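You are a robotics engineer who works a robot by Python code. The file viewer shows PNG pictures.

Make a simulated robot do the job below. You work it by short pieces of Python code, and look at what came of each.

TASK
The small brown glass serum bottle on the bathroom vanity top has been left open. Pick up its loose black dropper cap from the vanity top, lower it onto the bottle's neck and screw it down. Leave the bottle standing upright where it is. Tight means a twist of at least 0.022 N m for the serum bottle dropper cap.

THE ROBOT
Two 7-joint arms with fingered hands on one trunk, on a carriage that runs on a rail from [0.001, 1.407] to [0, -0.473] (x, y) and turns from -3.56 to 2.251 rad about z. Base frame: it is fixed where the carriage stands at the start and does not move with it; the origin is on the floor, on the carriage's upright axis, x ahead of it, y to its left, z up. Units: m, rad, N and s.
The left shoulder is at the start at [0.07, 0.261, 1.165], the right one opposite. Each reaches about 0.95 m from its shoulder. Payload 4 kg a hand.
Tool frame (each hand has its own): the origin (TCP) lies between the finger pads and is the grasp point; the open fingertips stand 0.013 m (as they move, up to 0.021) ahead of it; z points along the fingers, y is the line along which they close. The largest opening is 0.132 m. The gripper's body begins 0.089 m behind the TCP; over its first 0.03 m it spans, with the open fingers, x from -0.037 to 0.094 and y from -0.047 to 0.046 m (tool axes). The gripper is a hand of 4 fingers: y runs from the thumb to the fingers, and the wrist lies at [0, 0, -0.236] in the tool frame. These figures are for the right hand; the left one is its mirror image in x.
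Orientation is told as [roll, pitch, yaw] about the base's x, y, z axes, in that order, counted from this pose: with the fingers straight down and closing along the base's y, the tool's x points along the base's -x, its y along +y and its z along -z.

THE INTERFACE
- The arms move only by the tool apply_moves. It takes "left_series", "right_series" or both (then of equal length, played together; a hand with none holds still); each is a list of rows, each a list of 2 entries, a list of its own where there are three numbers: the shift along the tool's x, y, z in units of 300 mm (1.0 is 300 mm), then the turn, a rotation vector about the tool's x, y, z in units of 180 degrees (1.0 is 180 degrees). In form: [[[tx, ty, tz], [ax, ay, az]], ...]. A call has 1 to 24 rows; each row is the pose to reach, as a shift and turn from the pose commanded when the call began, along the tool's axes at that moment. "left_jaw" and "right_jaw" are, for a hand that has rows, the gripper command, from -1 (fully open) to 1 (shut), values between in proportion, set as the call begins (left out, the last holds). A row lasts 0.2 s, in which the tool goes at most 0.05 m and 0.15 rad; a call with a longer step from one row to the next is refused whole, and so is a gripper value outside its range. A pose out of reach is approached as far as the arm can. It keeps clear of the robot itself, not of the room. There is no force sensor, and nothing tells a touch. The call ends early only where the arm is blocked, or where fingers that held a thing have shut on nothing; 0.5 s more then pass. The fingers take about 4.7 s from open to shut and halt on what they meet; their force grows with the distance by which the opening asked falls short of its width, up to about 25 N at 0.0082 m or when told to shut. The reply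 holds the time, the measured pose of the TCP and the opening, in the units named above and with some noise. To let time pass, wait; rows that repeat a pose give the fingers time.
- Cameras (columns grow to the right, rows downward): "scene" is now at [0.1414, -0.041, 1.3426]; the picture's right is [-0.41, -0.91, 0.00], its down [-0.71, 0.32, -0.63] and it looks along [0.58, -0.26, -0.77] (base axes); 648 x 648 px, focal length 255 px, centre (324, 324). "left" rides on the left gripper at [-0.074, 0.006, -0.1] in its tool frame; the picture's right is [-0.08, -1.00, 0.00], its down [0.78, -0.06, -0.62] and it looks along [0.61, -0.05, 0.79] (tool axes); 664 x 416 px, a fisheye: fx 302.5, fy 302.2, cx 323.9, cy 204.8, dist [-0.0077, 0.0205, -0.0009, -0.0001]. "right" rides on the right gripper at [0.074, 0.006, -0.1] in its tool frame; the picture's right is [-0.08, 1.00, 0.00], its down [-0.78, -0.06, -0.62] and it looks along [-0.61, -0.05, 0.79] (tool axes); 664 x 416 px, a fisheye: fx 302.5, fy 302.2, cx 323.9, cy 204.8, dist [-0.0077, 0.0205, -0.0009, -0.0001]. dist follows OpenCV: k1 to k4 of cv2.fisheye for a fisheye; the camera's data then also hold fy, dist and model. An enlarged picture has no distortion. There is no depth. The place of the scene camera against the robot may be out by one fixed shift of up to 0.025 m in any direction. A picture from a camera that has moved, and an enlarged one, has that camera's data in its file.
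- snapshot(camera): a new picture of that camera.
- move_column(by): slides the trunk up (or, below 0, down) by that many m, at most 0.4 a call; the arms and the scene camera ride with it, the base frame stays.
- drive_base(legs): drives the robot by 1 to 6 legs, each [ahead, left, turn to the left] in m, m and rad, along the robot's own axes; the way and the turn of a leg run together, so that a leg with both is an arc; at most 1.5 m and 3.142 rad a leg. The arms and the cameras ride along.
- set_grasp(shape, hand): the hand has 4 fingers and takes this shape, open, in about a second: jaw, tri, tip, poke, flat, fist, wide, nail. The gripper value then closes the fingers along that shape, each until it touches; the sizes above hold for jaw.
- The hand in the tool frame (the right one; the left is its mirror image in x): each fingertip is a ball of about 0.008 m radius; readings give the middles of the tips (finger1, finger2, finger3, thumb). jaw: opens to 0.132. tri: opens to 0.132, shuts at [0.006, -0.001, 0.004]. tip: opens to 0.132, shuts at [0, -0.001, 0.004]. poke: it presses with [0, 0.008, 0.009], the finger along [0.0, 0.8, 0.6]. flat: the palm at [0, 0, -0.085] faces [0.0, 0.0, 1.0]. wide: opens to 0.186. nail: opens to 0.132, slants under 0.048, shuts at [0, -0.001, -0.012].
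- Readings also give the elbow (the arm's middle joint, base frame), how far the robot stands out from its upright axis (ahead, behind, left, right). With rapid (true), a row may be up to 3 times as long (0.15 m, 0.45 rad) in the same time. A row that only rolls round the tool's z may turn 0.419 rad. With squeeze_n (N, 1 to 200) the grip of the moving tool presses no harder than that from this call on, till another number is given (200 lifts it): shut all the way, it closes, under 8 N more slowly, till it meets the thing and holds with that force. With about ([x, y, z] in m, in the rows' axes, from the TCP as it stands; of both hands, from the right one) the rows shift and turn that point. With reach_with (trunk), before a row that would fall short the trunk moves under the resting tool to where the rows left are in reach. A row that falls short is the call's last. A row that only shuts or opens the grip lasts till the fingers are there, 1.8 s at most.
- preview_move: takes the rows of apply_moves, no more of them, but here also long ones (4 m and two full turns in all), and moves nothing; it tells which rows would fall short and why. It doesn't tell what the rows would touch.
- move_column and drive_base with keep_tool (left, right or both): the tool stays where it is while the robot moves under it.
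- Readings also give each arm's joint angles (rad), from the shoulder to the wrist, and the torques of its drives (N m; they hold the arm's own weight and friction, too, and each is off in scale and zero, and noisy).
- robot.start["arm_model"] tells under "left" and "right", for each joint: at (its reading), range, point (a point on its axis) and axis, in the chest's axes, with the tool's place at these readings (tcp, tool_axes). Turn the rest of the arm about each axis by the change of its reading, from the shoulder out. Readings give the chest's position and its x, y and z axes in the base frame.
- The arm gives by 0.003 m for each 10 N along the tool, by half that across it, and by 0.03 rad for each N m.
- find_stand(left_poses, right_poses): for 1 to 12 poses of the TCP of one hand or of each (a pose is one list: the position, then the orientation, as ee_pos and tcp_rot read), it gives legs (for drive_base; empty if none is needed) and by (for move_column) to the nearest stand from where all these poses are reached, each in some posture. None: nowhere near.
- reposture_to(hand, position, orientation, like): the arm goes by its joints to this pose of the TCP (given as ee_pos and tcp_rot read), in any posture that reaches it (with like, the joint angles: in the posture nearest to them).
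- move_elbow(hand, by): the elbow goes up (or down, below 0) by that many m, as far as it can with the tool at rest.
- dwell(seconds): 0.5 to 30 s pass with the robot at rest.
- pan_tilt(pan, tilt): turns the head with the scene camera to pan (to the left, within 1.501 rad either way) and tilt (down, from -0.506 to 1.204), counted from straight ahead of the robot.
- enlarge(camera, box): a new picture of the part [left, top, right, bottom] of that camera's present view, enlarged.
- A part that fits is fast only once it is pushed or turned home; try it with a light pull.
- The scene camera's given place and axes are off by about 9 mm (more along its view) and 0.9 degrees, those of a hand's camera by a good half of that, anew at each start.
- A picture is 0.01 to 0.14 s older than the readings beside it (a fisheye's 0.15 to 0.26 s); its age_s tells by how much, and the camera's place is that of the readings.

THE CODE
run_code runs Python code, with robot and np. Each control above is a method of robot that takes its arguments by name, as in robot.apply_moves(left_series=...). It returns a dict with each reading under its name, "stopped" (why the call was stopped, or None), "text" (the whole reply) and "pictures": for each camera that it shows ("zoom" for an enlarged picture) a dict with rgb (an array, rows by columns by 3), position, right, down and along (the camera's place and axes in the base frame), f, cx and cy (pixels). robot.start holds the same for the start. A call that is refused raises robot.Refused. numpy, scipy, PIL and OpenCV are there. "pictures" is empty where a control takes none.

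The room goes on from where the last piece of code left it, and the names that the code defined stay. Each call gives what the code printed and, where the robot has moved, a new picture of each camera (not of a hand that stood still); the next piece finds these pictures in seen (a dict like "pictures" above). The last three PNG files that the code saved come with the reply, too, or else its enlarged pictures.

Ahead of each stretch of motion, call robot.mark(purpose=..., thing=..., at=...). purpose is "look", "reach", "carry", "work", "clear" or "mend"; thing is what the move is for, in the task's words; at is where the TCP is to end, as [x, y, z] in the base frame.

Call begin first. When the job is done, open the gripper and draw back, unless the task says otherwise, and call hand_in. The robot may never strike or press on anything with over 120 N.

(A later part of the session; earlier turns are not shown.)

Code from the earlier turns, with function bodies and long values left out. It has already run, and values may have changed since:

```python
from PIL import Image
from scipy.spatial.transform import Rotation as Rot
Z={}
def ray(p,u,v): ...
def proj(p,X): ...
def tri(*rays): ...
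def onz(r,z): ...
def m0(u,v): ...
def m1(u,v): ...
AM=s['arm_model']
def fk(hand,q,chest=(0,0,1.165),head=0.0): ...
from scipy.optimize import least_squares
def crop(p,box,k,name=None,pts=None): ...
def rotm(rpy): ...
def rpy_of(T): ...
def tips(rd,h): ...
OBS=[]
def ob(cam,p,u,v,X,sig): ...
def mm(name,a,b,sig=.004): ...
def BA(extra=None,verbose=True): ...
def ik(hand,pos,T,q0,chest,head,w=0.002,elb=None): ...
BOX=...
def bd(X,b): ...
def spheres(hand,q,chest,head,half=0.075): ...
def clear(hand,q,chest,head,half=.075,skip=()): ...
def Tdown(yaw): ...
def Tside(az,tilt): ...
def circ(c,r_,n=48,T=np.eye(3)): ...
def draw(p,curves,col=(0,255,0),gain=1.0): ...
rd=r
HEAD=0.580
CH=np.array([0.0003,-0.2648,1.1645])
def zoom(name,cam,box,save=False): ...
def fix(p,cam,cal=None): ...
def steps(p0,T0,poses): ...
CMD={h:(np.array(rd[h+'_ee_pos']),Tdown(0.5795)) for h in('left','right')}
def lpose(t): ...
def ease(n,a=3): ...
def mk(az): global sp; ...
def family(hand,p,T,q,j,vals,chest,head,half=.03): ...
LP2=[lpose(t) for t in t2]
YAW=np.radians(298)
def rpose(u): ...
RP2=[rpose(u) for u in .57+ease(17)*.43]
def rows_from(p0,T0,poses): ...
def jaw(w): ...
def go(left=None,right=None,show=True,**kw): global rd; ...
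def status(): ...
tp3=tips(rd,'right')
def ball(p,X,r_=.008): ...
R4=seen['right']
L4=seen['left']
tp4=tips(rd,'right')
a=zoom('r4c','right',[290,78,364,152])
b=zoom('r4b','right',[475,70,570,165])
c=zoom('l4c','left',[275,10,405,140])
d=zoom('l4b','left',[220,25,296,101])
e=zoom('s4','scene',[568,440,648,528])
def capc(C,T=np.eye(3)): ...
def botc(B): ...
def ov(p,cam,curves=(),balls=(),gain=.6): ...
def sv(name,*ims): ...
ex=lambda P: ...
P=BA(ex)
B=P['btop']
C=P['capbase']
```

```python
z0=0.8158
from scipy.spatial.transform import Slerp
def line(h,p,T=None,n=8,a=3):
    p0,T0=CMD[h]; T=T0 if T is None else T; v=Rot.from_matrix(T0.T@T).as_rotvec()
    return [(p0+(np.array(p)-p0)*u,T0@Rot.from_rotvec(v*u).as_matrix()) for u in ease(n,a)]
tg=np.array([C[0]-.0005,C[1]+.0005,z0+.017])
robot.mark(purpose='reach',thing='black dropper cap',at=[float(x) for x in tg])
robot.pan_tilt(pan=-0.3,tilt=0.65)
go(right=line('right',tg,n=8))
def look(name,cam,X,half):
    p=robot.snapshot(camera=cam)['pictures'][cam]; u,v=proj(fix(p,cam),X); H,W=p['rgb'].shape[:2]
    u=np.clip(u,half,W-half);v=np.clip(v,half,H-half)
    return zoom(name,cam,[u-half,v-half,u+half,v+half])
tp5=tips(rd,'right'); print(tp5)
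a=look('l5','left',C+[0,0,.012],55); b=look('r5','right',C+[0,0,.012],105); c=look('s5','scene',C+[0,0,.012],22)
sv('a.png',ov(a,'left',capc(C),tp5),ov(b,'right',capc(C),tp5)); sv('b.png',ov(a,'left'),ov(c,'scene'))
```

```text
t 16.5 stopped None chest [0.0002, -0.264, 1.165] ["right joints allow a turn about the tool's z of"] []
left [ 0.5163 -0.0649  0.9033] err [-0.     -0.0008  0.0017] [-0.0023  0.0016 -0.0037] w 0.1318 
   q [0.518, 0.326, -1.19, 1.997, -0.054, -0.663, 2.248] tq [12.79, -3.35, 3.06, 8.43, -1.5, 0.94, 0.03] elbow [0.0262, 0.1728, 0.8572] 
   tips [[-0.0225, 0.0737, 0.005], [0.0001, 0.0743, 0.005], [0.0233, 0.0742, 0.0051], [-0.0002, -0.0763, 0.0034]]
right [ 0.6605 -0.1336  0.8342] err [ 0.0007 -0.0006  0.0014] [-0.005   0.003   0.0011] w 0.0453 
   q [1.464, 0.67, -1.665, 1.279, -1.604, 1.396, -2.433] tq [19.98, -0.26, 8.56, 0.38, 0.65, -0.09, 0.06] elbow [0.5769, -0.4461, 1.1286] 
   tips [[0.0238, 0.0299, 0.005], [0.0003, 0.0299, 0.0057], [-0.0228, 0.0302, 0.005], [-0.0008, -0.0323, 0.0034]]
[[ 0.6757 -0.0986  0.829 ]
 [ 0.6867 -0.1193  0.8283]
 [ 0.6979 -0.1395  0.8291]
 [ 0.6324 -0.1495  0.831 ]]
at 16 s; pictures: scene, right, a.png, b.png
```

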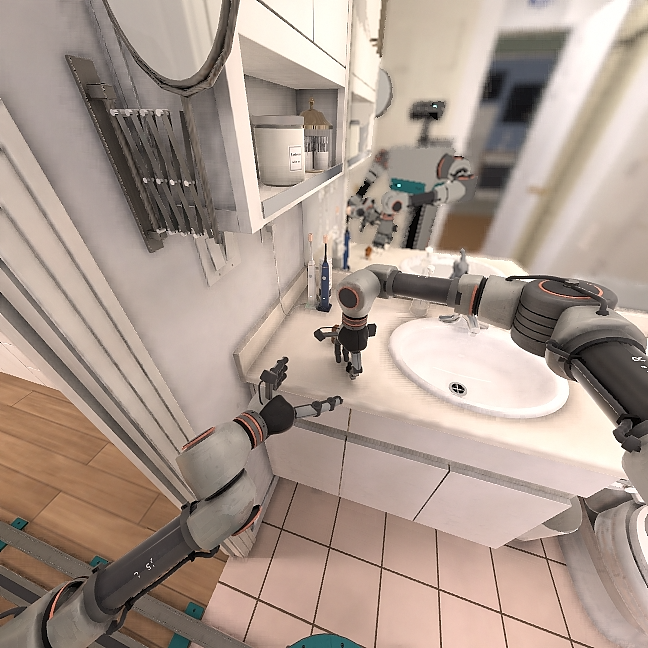

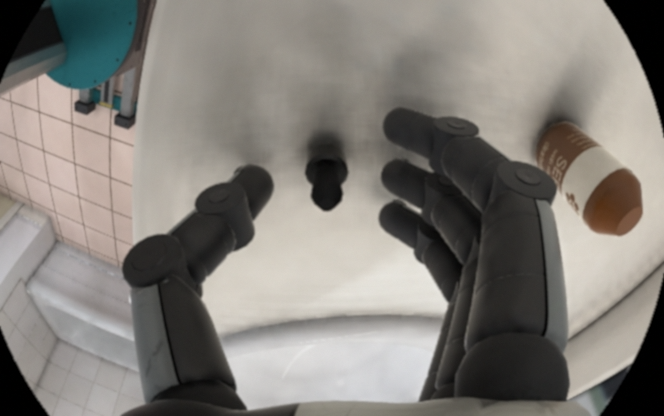

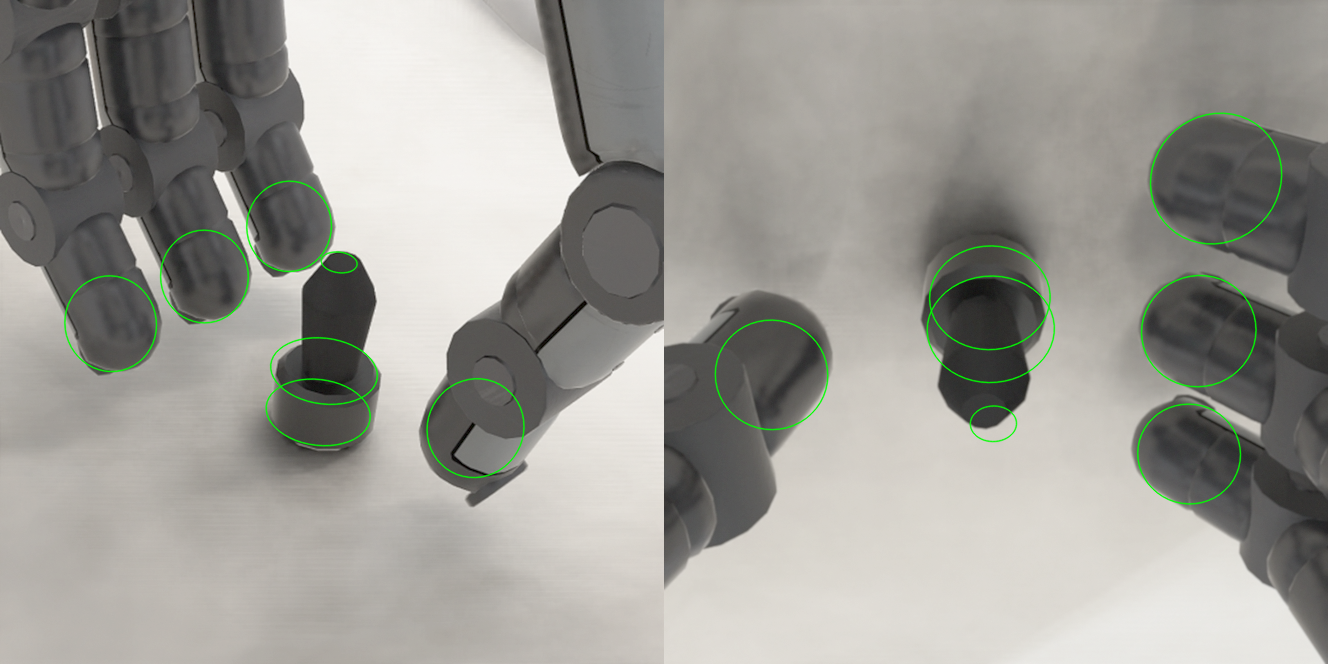

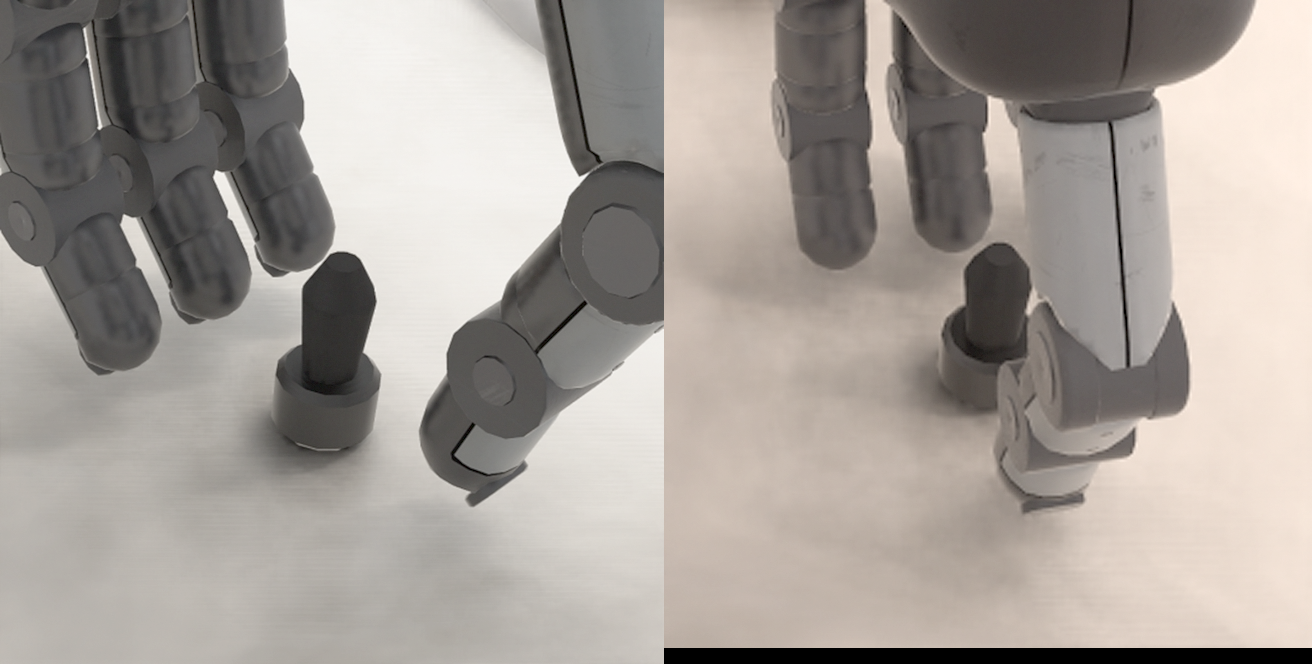

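```python
def intool(X,h='right',r=None):
    r=r or rd; return (np.array(X)-np.array(r[h+'_ee_pos']))@rotm(r[h+'_tcp_rot'])
def ry(k,u,v): return ray(fix(Z[k],dict(l='left',r='right',s='scene')[k[0]]),u,v)
for nm,rs in dict(ctop=[ry('l5',341,262),ry('r5',322,412),ry('s5',335,250)],collar=[ry('l5',328,375),ry('r5',321,317)],
    f2=[ry('l5',207,273),ry('r5',532,329),ry('s5',289,212)],f1=[ry('l5',115,322),ry('r5',550,178),ry('s5',173,228)],th=[ry('l5',474,435),ry('r5',102,358)]).items():
    X,e=tri(*rs); print(nm,X,e,intool(X))
print(intool(onz(ry('r5',321,317),.8254)),intool(onz(ry('r5',322,412),.8472)),intool(C))
print(Z['r5']['position'],np.array(rd['right_ee_pos'])+rotm(rd['right_tcp_rot'])@[.074,.006,-.1],fk('right',rd['right_joint angles'],CH,HEAD)[0])
```

```text
ctop [ 0.6592 -0.1326  0.8475] [0.0006, 0.0013, 0.0013] [ 0.0015 -0.0007 -0.0133]
collar [ 0.6587 -0.1327  0.8245] [0.001, 0.001] [ 0.0017 -0.0011  0.0097]
f2 [ 0.6864 -0.1196  0.8286] [0.0006, 0.0006, 0.0004] [0.0002 0.0295 0.0055]
f1 [ 0.6757 -0.0991  0.8287] [0.0005, 0.0006, 0.0004] [0.0233 0.0297 0.0053]
th [ 0.6308 -0.1481  0.8306] [0.0007, 0.0007] [ 0.0012 -0.033   0.0038]
[ 0.0033 -0.0007  0.0088] [ 0.0029 -0.001  -0.013 ] [ 0.0003 -0.      0.0184]
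[ 0.6312 -0.0653  0.9333] [ 0.6313 -0.065   0.9339] [ 0.6614 -0.1341  0.8327]
at 16 s; pictures: none, as the robot has not moved
```

```python
p,T=CMD['right']; tg=p+T@[.0012,-.0003,.0035]
ps=line('right',tg,n=2,a=1)
go(right=ps+[ps[-1]],right_jaw=jaw(.0125),squeeze_n=8)
tp6=tips(rd,'right'); print(tp6)
a=look('l6','left',C+[0,0,.012],55); b=look('r6','right',C+[0,0,.012],70); c=look('s6','scene',C+[0,0,.012],22)
sv('a.png',ov(a,'left'),ov(b,'right'))
```

```text
t 17.5 stopped None chest [0.0002, -0.264, 1.1649] ["right joints allow a turn about the tool's z of"] []
left [ 0.5163 -0.0649  0.9033] err [-0.     -0.0008  0.0017] [-0.0028  0.0018 -0.0056] w 0.1318 
   q [0.518, 0.326, -1.19, 1.997, -0.054, -0.663, 2.248] tq [12.72, -3.24, 2.88, 8.3, -1.47, 0.95, 0.03] elbow [0.0262, 0.1728, 0.8572] 
   tips [[-0.0225, 0.0737, 0.005], [0.0001, 0.0743, 0.005], [0.0233, 0.0742, 0.0051], [-0.0002, -0.0763, 0.0034]]
right [ 0.6614 -0.133   0.8291] err [ 0.0024 -0.001  -0.0002] [-0.0045  0.0021  0.0011] w 0.0214 
   q [1.457, 0.667, -1.667, 1.276, -1.606, 1.391, -2.433] tq [20.03, 0.56, 8.3, 0.33, 0.63, -0.07, 0.06] elbow [0.5698, -0.4442, 1.1279] 
   tips [[0.0224, 0.0166, 0.0039], [0.0, 0.0187, 0.0051], [-0.0235, 0.0167, 0.0042], [-0.0001, -0.016, 0.0018]]
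[[ 0.6655 -0.1054  0.8251]
 [ 0.6779 -0.1242  0.8239]
 [ 0.6872 -0.1459  0.8249]
 [ 0.6473 -0.1406  0.8274]]
at 17 s; pictures: scene, right, a.png
```

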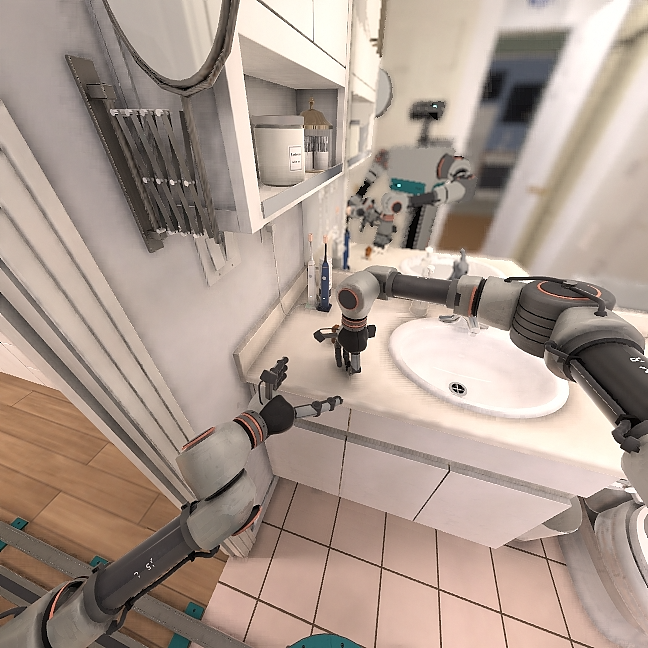

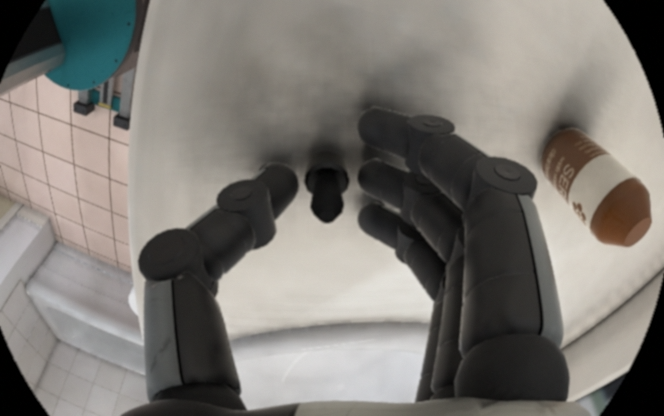

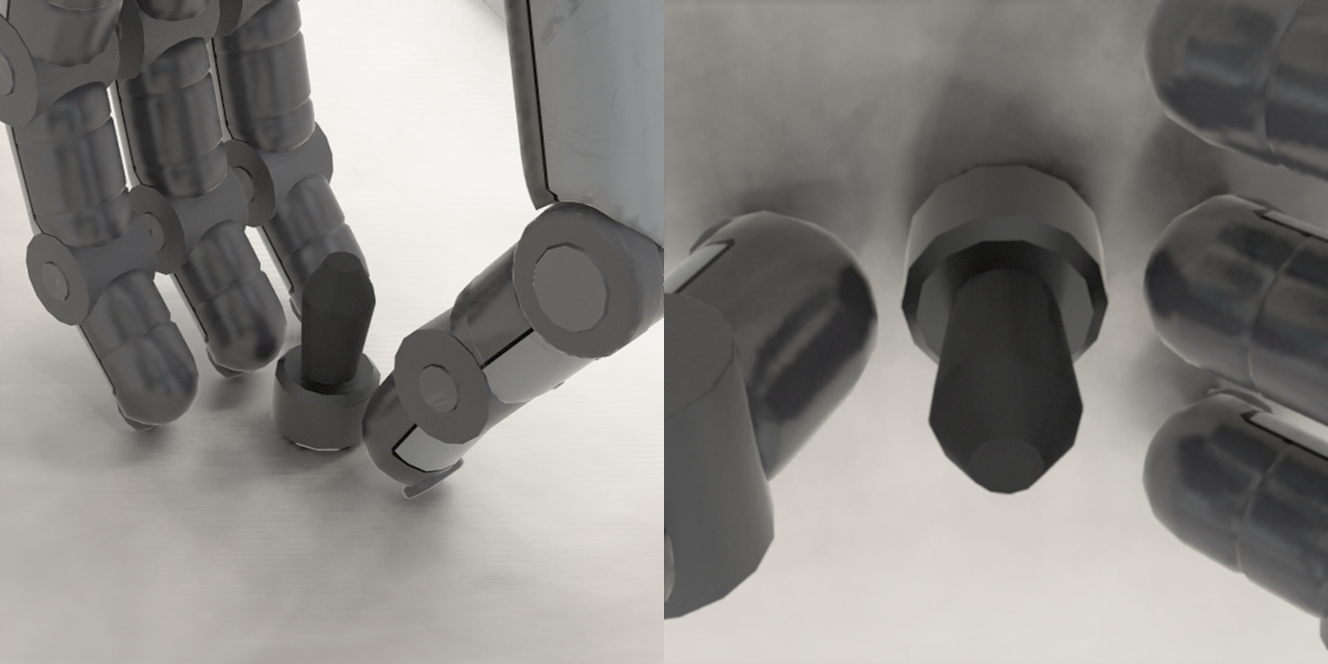

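```python
r=robot.snapshot(camera='right'); print(r['text'], r.keys())
a=look('l6','left',C+[0,0,.012],55); b=look('r6','right',C+[0,0,.012],70)
sv('a.png',ov(a,'left'),ov(b,'right'))
```

```text
taken dict_keys(['stopped', 'text', 'taken', 'pictures'])
at 17 s; pictures: a.png
```

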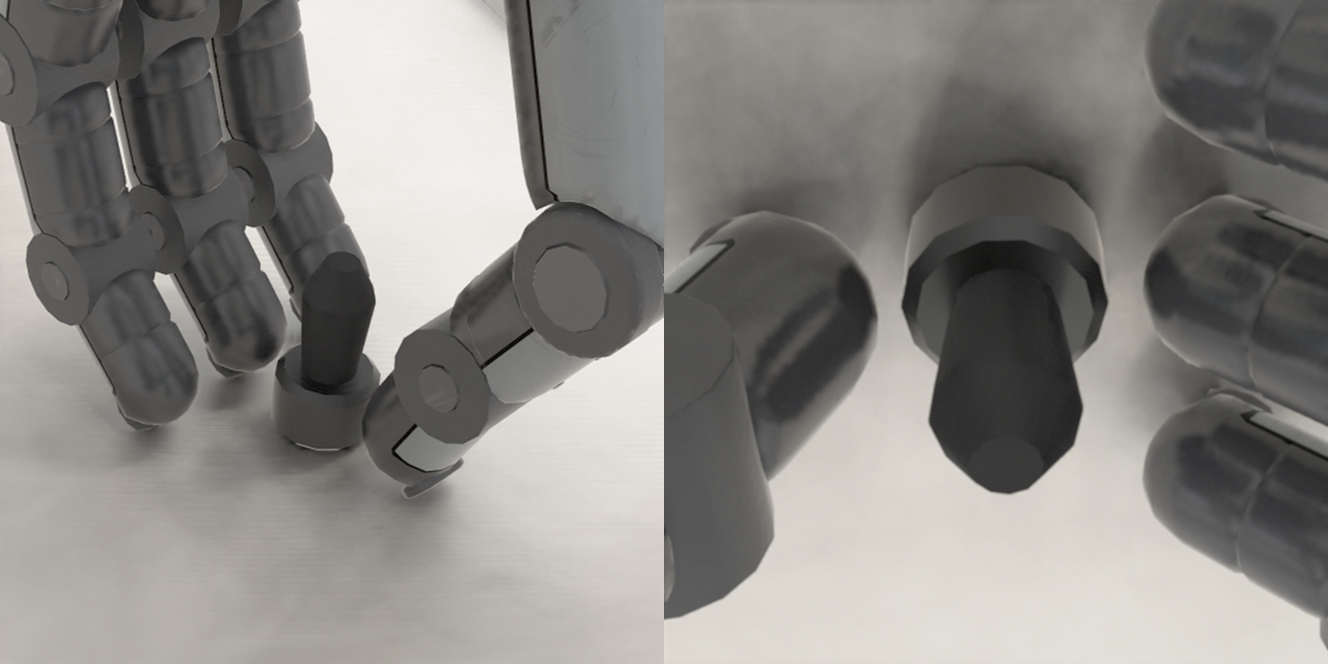

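```python
robot.mark(purpose='reach',thing='serum bottle',at=[float(B[0]),float(B[1]),z0+.035])
rd=robot.set_grasp(shape='tip',hand='left'); status()
a=look('l6','left',C+[0,0,.012],55); b=look('r6','right',C+[0,0,.012],70); rd6=rd
sv('a.png',ov(a,'left'),ov(b,'right'))
```

```text
t 18.4 stopped None chest [0.0001, -0.264, 1.165] [] []
left [ 0.5163 -0.0649  0.9033] err [-0.     -0.0008  0.0017] [-0.0023  0.0016 -0.0037] w 0.1318 
   q [0.518, 0.326, -1.19, 1.997, -0.054, -0.663, 2.248] tq [12.58, -3.49, 3.1, 8.31, -1.51, 0.93, -0.01] elbow [0.0262, 0.1728, 0.8572] 
   tips [[-0.0236, 0.1008, -0.0114], [0.0001, 0.0743, 0.005], [0.0232, 0.1003, -0.0111], [-0.0002, -0.0763, 0.0034]]
right [ 0.6613 -0.1331  0.8295] err [ 0.0023 -0.0011  0.0002] [-0.0045  0.0021  0.0011] w 0.0169 
   q [1.457, 0.667, -1.667, 1.276, -1.607, 1.391, -2.433] tq [20.27, 0.13, 8.28, 0.52, 0.56, -0.03, 0.11] elbow [0.5752, -0.4479, 1.1265] 
   tips [[0.0234, 0.0124, 0.0038], [0.0, 0.0187, 0.0051], [-0.0225, 0.0137, 0.0036], [0.0003, -0.0157, 0.0022]]
at 18 s; pictures: scene, right, a.png
```

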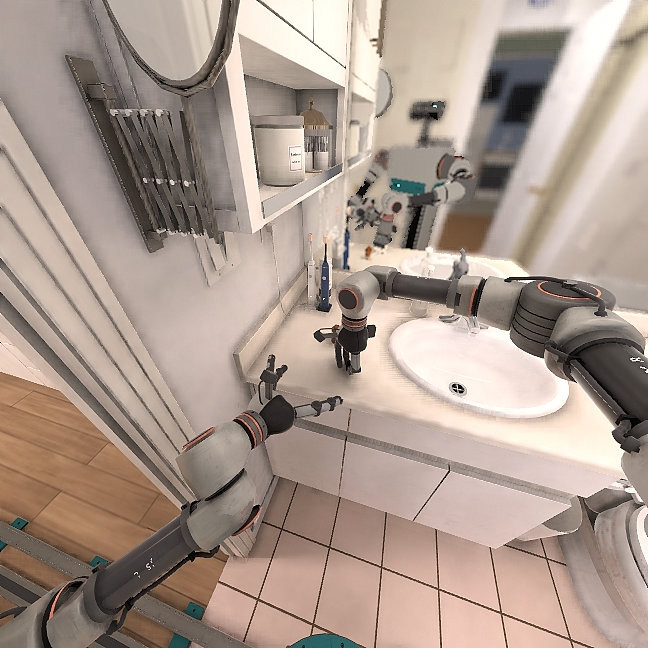

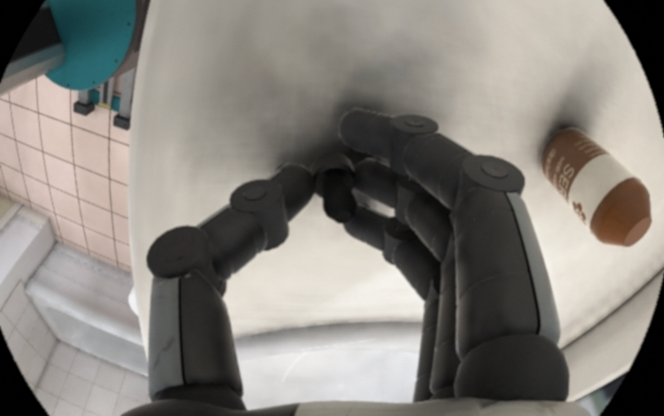

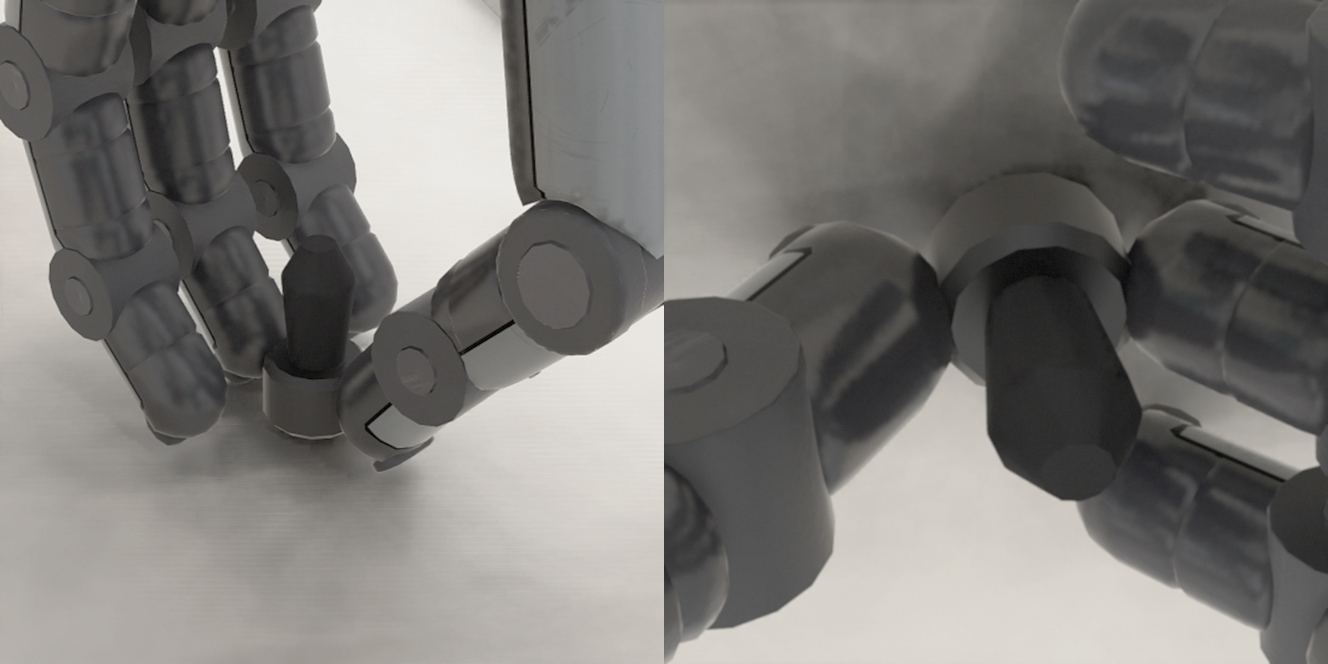

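```python
robot.mark(purpose='carry',thing='black dropper cap',at=[float(B[0]),float(B[1]),float(B[2]+.013)])
p,T=CMD['right']
ps=[(p+np.array([.02*u**3,.012*u**3,.082*u]),T) for u in ease(8)]
go(right=ps)
rd7=rd; X=np.array(rd['right_ee_pos'])
a=look('l7','left',X,40); b=look('r7','right',X,55); c=look('s7','scene',X,20)
sv('a.png',ov(a,'left'),ov(b,'right')); sv('b.png',ov(c,'scene'))
```

```text
t 20.4 stopped None chest [0.0001, -0.2641, 1.1649] ["right joints allow a turn about the tool's z of"] []
left [ 0.5163 -0.0651  0.9034] err [-0.     -0.001   0.0018] [-0.0023  0.0016 -0.0037] w 0.1318 
   q [0.518, 0.326, -1.19, 1.997, -0.054, -0.663, 2.248] tq [13.02, -2.91, 3.0, 8.26, -1.49, 0.95, 0.04] elbow [0.0262, 0.1728, 0.8572] 
   tips [[-0.0232, 0.1018, -0.0123], [0.0001, 0.0743, 0.005], [0.0226, 0.1028, -0.012], [-0.0002, -0.0763, 0.0034]]
right [ 0.6804 -0.1217  0.9102] err [ 0.0014 -0.0017 -0.0011] [-0.0032  0.0039  0.0011] w 0.0132 
   q [1.567, 0.639, -1.621, 1.206, -1.552, 1.525, -2.484] tq [21.38, -0.07, 8.06, 0.06, 0.54, -0.02, 0.18] elbow [0.5737, -0.4351, 1.1606] 
   tips [[0.0231, 0.0108, 0.004], [0.0, 0.017, 0.0061], [-0.023, 0.0106, 0.0037], [0.0001, -0.0151, 0.0036]]
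at 20 s; pictures: scene, right, a.png, b.png
```

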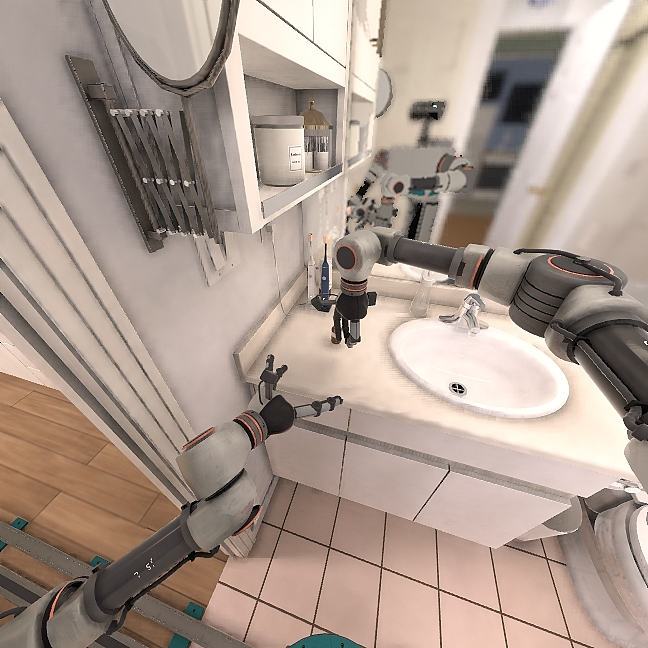

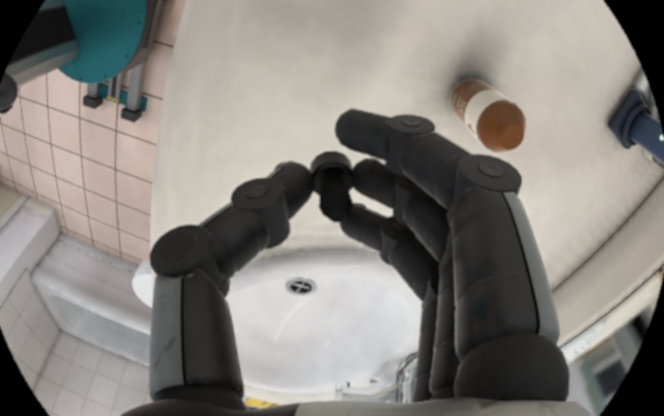

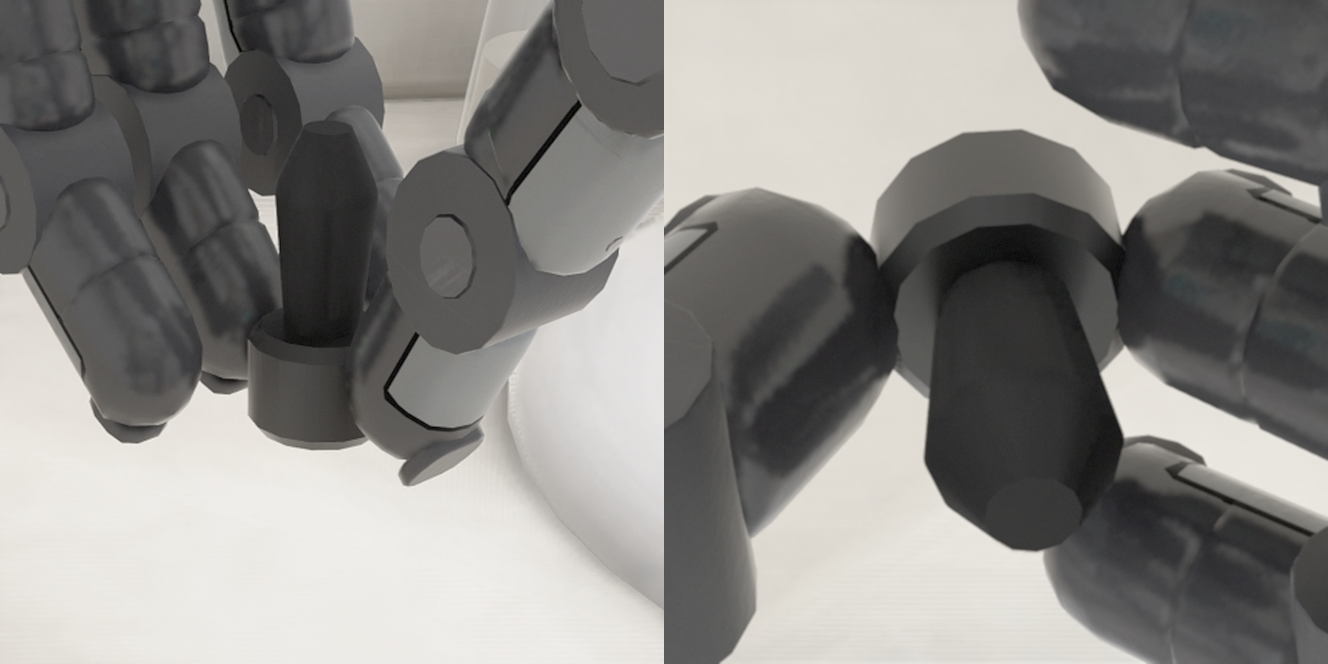

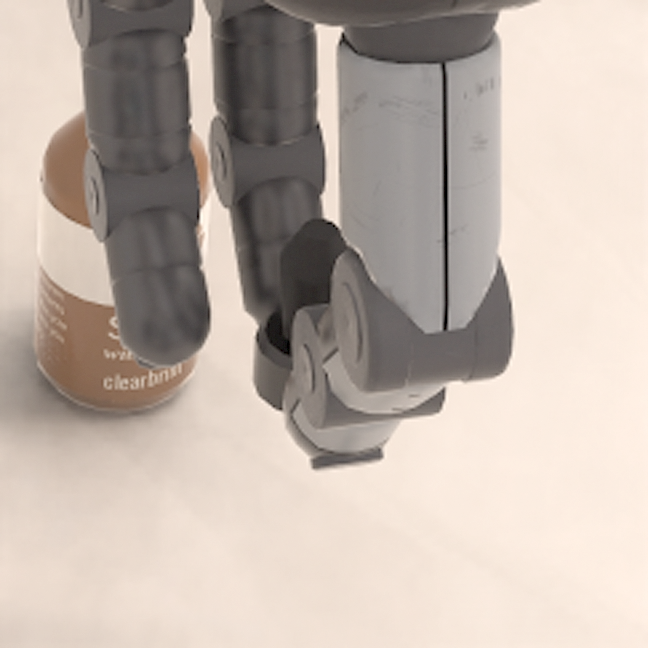

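```python
RINGS=dict(b0=(0,.0085),b1=(.001,.0094),c0=(.0098,.0094),c1=(.0112,.0080),top=(.0315,.003))
def axT(a,b): return Rot.from_rotvec([a,b,0]).as_matrix()
def capc(C,T=np.eye(3)): return [circ(C+T[:,2]*z,r_,T=T) for z,r_ in RINGS.values()]
CAMN=dict(l='left',r='right',s='scene')
def ringres(k,c,r_,T,uv):
    f=fix(Z[k],CAMN[k[0]]); L=np.linalg.norm(c-f['position'])
    pts=proj(f,circ(c,r_,720,T)); cc=proj(f,c); d=np.linalg.norm(pts-uv,axis=1); i=d.argmin()%720
    t=pts[i+1]-pts[i]; n=np.array([t[1],-t[0]])/np.linalg.norm(t)
    return (np.array(uv)-pts[i])@n*L/f['f']
def fitcap(cent,edges,C0,shift=.0007):
    ks=sorted({e[0] for e in cent+edges})
    def f(x):
        T=axT(x[3],x[4]); res=[]; off={k:x[5+3*i:8+3*i] for i,k in enumerate(ks)}
        for k,rn,uv in cent:
            o,d=ry(k,*uv); res+=list(np.cross(x[:3]+off[k]+T[:,2]*RINGS[rn][0]-o,d)/.00015)
        for k,rn,uvs in edges:
            for uv in uvs: res.append(ringres(k,x[:3]+off[k]+T[:,2]*RINGS[rn][0],RINGS[rn][1],T,uv)/.0002)
        return np.r_[res,x[5:]/shift]
    so=least_squares(f,np.r_[C0,0,0,np.zeros(3*len(ks))],x_scale=np.r_[[.001]*3,.03,.03,[.001]*3*len(ks)],diff_step=None)
    print('fit',so.cost.round(1),so.x[:3],'axis',axT(*so.x[3:5])[:,2],'offs',so.x[5:]); return so.x[:3],axT(*so.x[3:5])
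# check on the standing cap
Cs,Ts=fitcap([('l5','top',(341,262)),('r5','top',(322,412)),('r4c','top',(329,468)),('r4c','c0',(328,338))],
  [('l5','b0',[(322,450)]),('l5','c0',[(274,372),(381,380),(326,408)]),('l5','b1',[(271,412)]),('r5','b1',[(322,234)]),('r5','c0',[(258,318),(384,318)]),('r4c','b1',[(335,170)]),('r4c','c1',[(330,241)])],C)
Ch,Th=fitcap([('l7','top',(327,128)),('r7','top',(370,512))],
  [('l7','b0',[(315,449)]),('l7','b1',[(248,412),(300,441)]),('l7','c0',[(248,338),(310,364)]),('l7','c1',[(310,346)]),
   ('r7','b1',[(340,129),(245,165),(420,160)]),('r7','c0',[(345,194),(461,320)]),('r7','c1',[(345,225),(232,315),(453,310)]),('s7','c0',[(254,345)])],X-[0,0,.014])
print('cap base in tool',intool(Ch),'axis in tool',Th[:,2]@rotm(rd['right_tcp_rot']))
sv('a.png',ov(Z['l7'],'left',capc(Ch,Th)),ov(Z['r7'],'right',capc(Ch,Th)))
sv('b.png',ov(Z['l5'],'left',capc(Cs,Ts)),ov(Z['r4c'],'right',capc(Cs,Ts)))
```

```text
fit 12.9 [ 0.6591 -0.1327  0.8155] axis [ 0.0092 -0.0023  1.    ] offs [-0.0007 -0.0005  0.0002  0.0012 -0.0002  0.0005 -0.0005  0.0007 -0.0007]
fit 20.0 [ 0.6789 -0.121   0.8968] axis [0.0665 0.0301 0.9973] offs [-0.0013  0.0005 -0.0001  0.0013 -0.0007  0.0001 -0.      0.0002 -0.    ]
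cap base in tool [ 0.0014 -0.0009  0.0134] axis in tool [-0.0057  0.0678 -0.9977]
at 20 s; pictures: a.png, b.png
```

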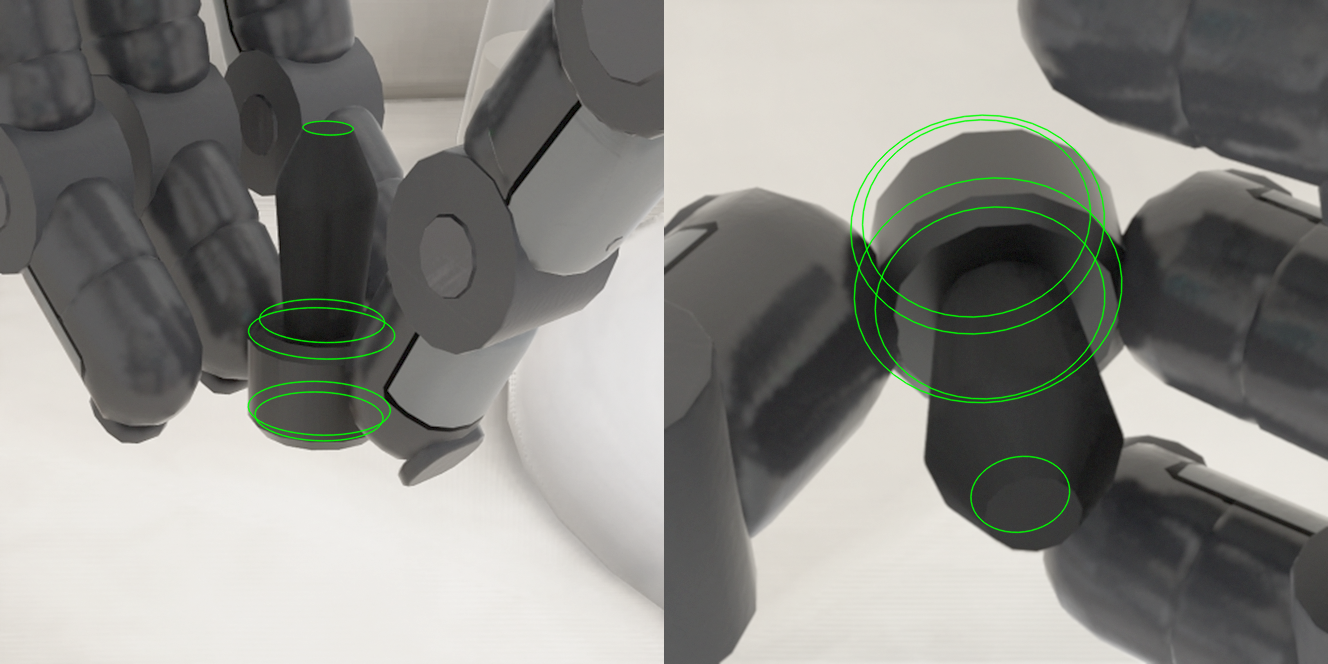

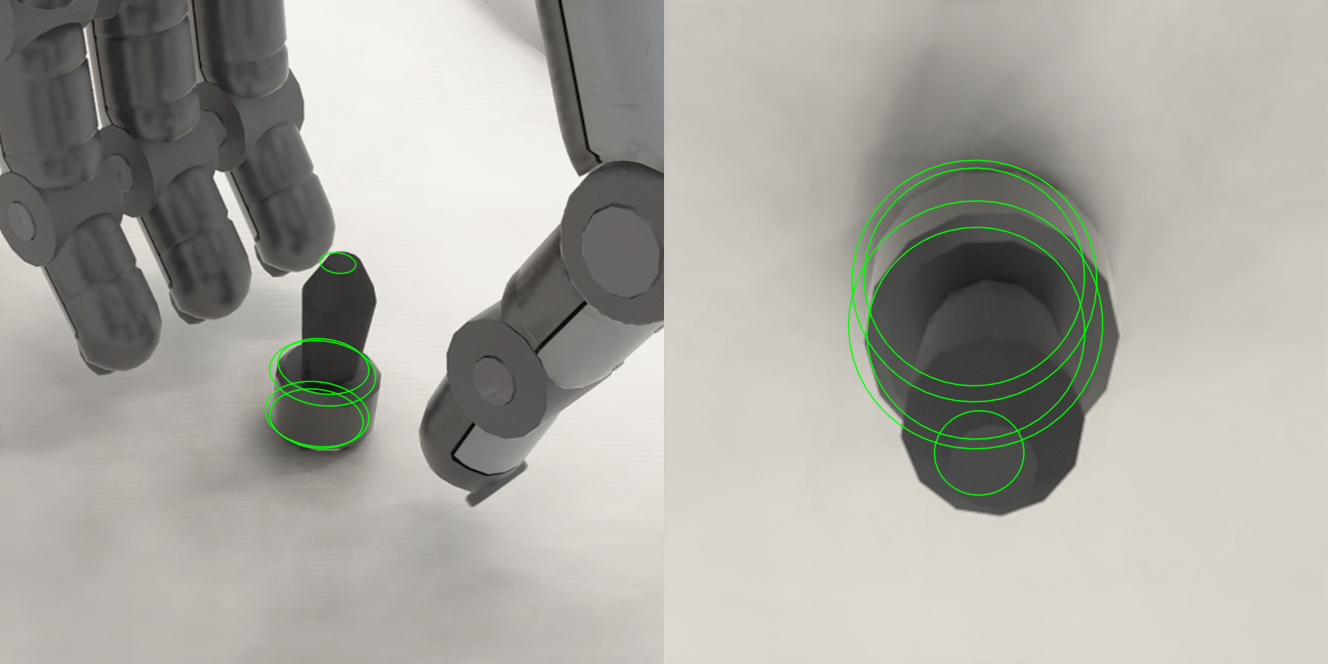

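```python
def boxc(h,lo,hi,r=None):
    r=r or rd; p=np.array(r[h+'_ee_pos']);T=rotm(r[h+'_tcp_rot']); out=[]
    for ax in range(3):
        o=[i for i in range(3) if i!=ax]
        for u in(lo,hi):
            for v in(lo,hi):
                a_=np.zeros(3);a_[o[0]]=u[o[0]];a_[o[1]]=v[o[1]];b_=a_.copy();a_[ax]=lo[ax];b_[ax]=hi[ax]
                out.append(np.array([p+T@a_,p+T@b_]))
    return out
a=look('s8','scene',X+[0,0,.08],54)
sv('a.png',ov(a,'scene',boxc('right',[-.056,-.012,-.15],[-.035,.012,-.11])+boxc('right',[.06,-.012,-.125],[.094,.024,-.089])),ov(Z['sl2'],'scene',boxc('left',[.035,-.012,-.15],[.056,.012,-.11],dict(left_ee_pos=[0.2945,0.5008,1.1082],left_tcp_rot=[0,0,.579]))))
```

```text
at 20 s; pictures: a.png
```

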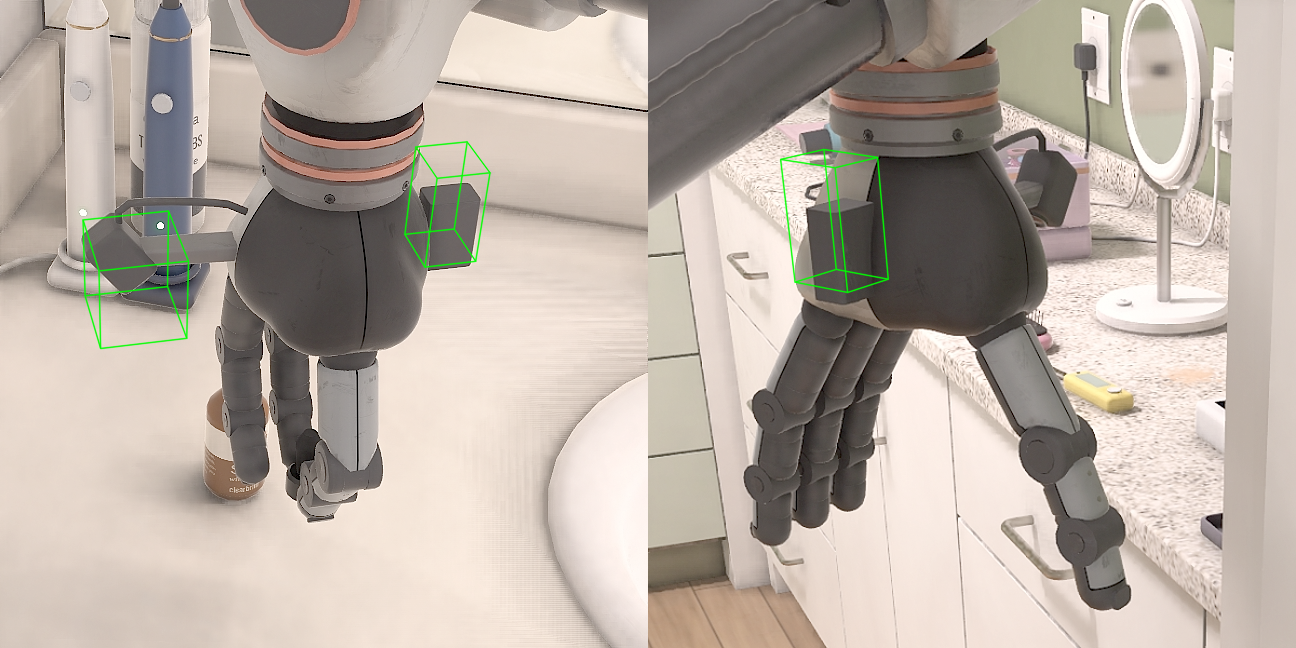

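```python
CB=np.array([.0004,-.0001,.0134]); AX=np.array([-.003,.066,-.9978]); AX/=np.linalg.norm(AX)
def align(a,b):
    v=np.cross(a,b); n=np.linalg.norm(v); return Rot.from_rotvec(v/max(n,1e-12)*np.arctan2(n,a@b)).as_matrix()
def cappose(base,yaw,k=1.0):
    ax=k*AX+(1-k)*np.array([0,0,-1.]); ax/=np.linalg.norm(ax)
    T=Tdown(yaw)@align(ax,np.array([0,0,-1.])); return np.array(base)-T@CB,T
Tg=Tside(-.3,.25); g=np.array([B[0],B[1],z0+.035])-Tg[:,2]*.0045+Tg[:,1]*.0005
pre=g-Tg[:,2]*.045
ph,Thd=cappose(B+[-.001,.001,.02],YAW)
Lp=line('left',pre,Tg,n=14); Rp=line('right',ph,Thd,n=11); Rp+=[Rp[-1]]*3
print(robot.preview_move(left_series=rows_from(*CMD['left'],Lp+[(g,Tg)]),right_series=rows_from(*CMD['right'],Rp+[Rp[-1]]))['text'])
robot.mark(purpose='carry',thing='black dropper cap (left hand reaches for the serum bottle)',at=[float(x) for x in ph])
go(Lp,Rp,left_jaw=jaw(.05))
print(clear('left',rd['left_joint angles'],CH,HEAD,.035),clear('right',rd['right_joint angles'],CH,HEAD,.02))
a=look('s9','scene',pre-Tg[:,2]*.15,110); sv('a.png',a['rgb'])
```

```text
every row is in reach
left fingertips at the last pose, as now bent (base frame): [[0.788, 0.031, 0.877], [0.79, 0.001, 0.851], [0.777, 0.034, 0.833], [0.745, -0.142, 0.851]]
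right fingertips at the last pose, as now bent (base frame): [[0.766, -0.045, 0.905], [0.782, -0.062, 0.904], [0.788, -0.085, 0.905], [0.754, -0.077, 0.905]]
t 23.7 stopped None chest [0.0002, -0.2641, 1.1652] ["left joints allow a turn about the tool's z of", "right joints allow a turn about the tool's z of"] []
left [ 0.7236 -0.056   0.864 ] err [ 0.0012 -0.0012  0.001 ] [-0.0026  0.0016 -0.0056] w 0.0498 
   q [0.791, -0.08, -1.173, 1.119, 0.126, -0.281, 2.154] tq [18.99, -7.77, 2.8, 8.16, -1.46, 0.91, 0.03] elbow [0.1739, 0.0934, 0.9157] 
   tips [[-0.0228, 0.1006, -0.0096], [-0.0003, 0.0325, 0.005], [0.0233, 0.1001, -0.0105], [0.0002, -0.0348, 0.0036]]
right [ 0.7672 -0.0719  0.9094] err [ 0.0007 -0.0027  0.0005] [ 0.0018 -0.0013  0.0022] w 0.0132 
   q [1.555, 0.414, -1.606, 0.7, -1.576, 1.47, -2.761] tq [23.55, 0.2, 5.72, 0.13, 0.62, -0.15, 0.13] elbow [0.563, -0.352, 1.1576] 
   tips [[0.0229, 0.0137, 0.0051], [0.0, 0.017, 0.0061], [-0.0227, 0.0145, 0.0051], [0.0006, -0.0171, 0.0039]]
{'wall': 0.006, 'van': 0.006, 'tb': 0.135} {'wall': 0.109, 'van': 0.07, 'cab': 0.055, 'tb': 0.087}
at 24 s; pictures: scene, right, left, a.png
```

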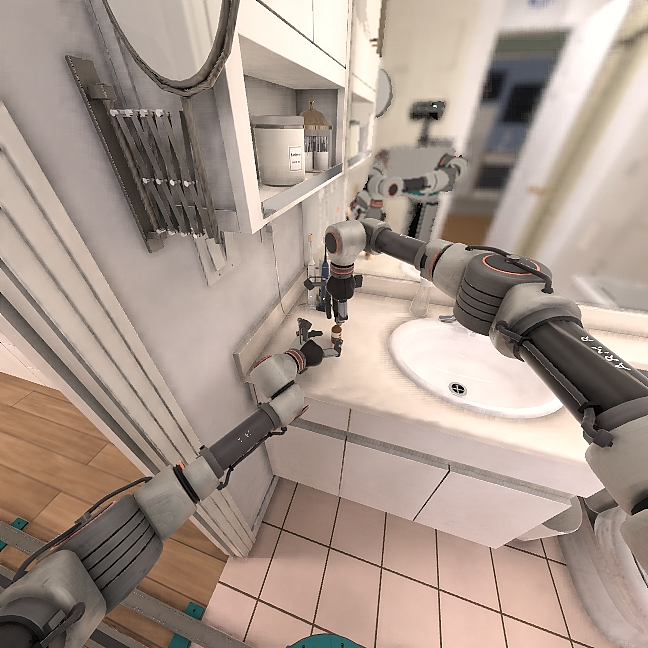

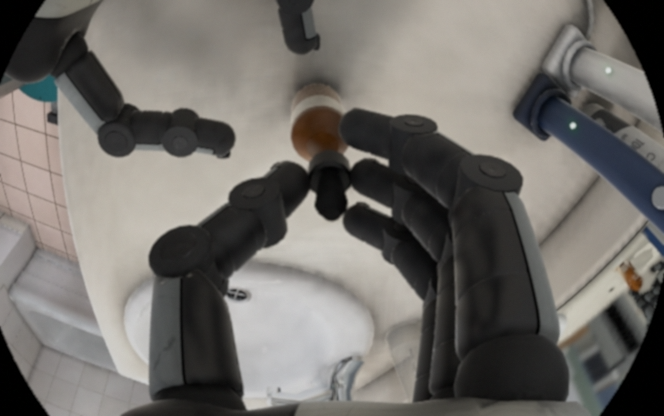

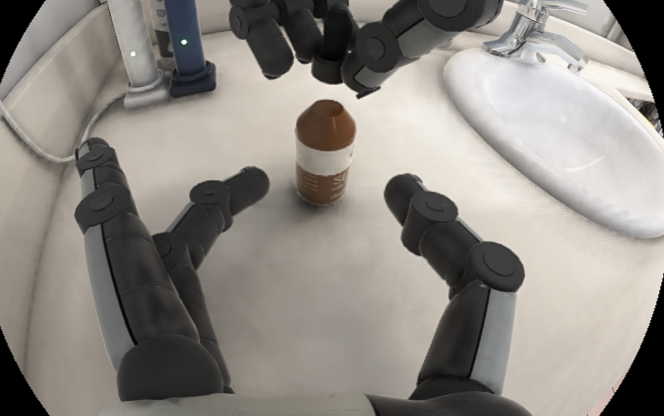

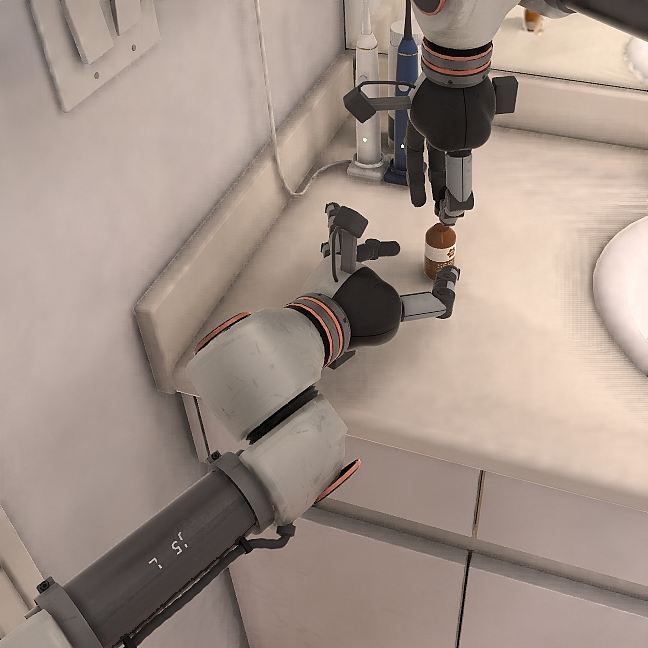

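```python
rd9=rd
def wristc(q):
    p,T,Pp,A=fk('left',q,CH,HEAD); a6=A[5]*np.sign((Pp[4]-Pp[5])@A[5]); Tm=np.stack([A[4],np.cross(a6,A[4])],1)
    return [circ(Pp[5]+a6*d,r_,T=Tm) for d,r_ in((-.05,.045),(.04,.045),(.095,.045),(.112,.028))]+[circ(Pp[4],.05,T=np.stack([a6,np.cross(a6,A[4])],1))]
im=ov(Z['s9'],'scene',wristc(rd['left_joint angles'])+[np.array([[.565,-.25,z0],[.565,.1,z0]])],gain=1)
q=np.array(rd['left_joint angles']); rg=np.array(AM['left']['range'])
for v in(1.7,2.0,2.15,2.3):
    so=least_squares(lambda x:np.r_[fk('left',x,CH,HEAD)[0]-g,.3*Rot.from_matrix(fk('left',x,CH,HEAD)[1]@Tg.T).as_rotvec(),x[6]-v],q)
    W=np.vstack(wristc(so.x)); print(so.x,'van',bd(W,BOX['van']).min(),'minz',W[:,2].min(),'wall',bd(W,BOX['wall']).min())
b=look('l9','left',B+[0,0,.005],75); c=look('r9','right',B,75); d=look('l9b','left',B-[0,0,.04],100)
tl9=tips(rd,'left'); Tr=rotm(rd['right_tcp_rot']); cb=np.array(rd['right_ee_pos'])+Tr@CB; Tc=align(np.array([0,0,1.]),Tr@AX)
sv('a.png',im,ov(d,'left',botc(B),tl9[[1,3]]))
sv('b.png',ov(b,'left',botc(B)+capc(cb,Tc)),ov(c,'right',botc(B)+capc(cb,Tc)))
sv('c.png',ov(b,'left'),ov(c,'right'))
print(intool(B-[0,0,.025],'left'),cb)
```

```text
[ 0.8056 -0.2752 -0.9926  0.8653  0.3998 -0.2398  1.7   ] van 0.04114165240725535 minz 0.853848551490643 wall 0.06756254703201789
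[ 0.8509 -0.2401 -1.1367  0.8281  0.2505 -0.1693  2.    ] van 0.02064422863252759 minz 0.8308821706459131 wall 0.05687082140868606
[ 0.8693 -0.2295 -1.1914  0.8045  0.1577 -0.1377  2.15  ] van 0.012246848896109493 minz 0.8218342737856316 wall 0.051024690139574336
[ 0.8846 -0.2225 -1.2343  0.7779  0.053  -0.1076  2.3   ] van 0.0052092259341200405 minz 0.8146842908606783 wall 0.045795401533721386
[0.0015 0.0006 0.0484] [ 0.7677 -0.0712  0.896 ]
at 24 s; pictures: a.png, b.png, c.png
```

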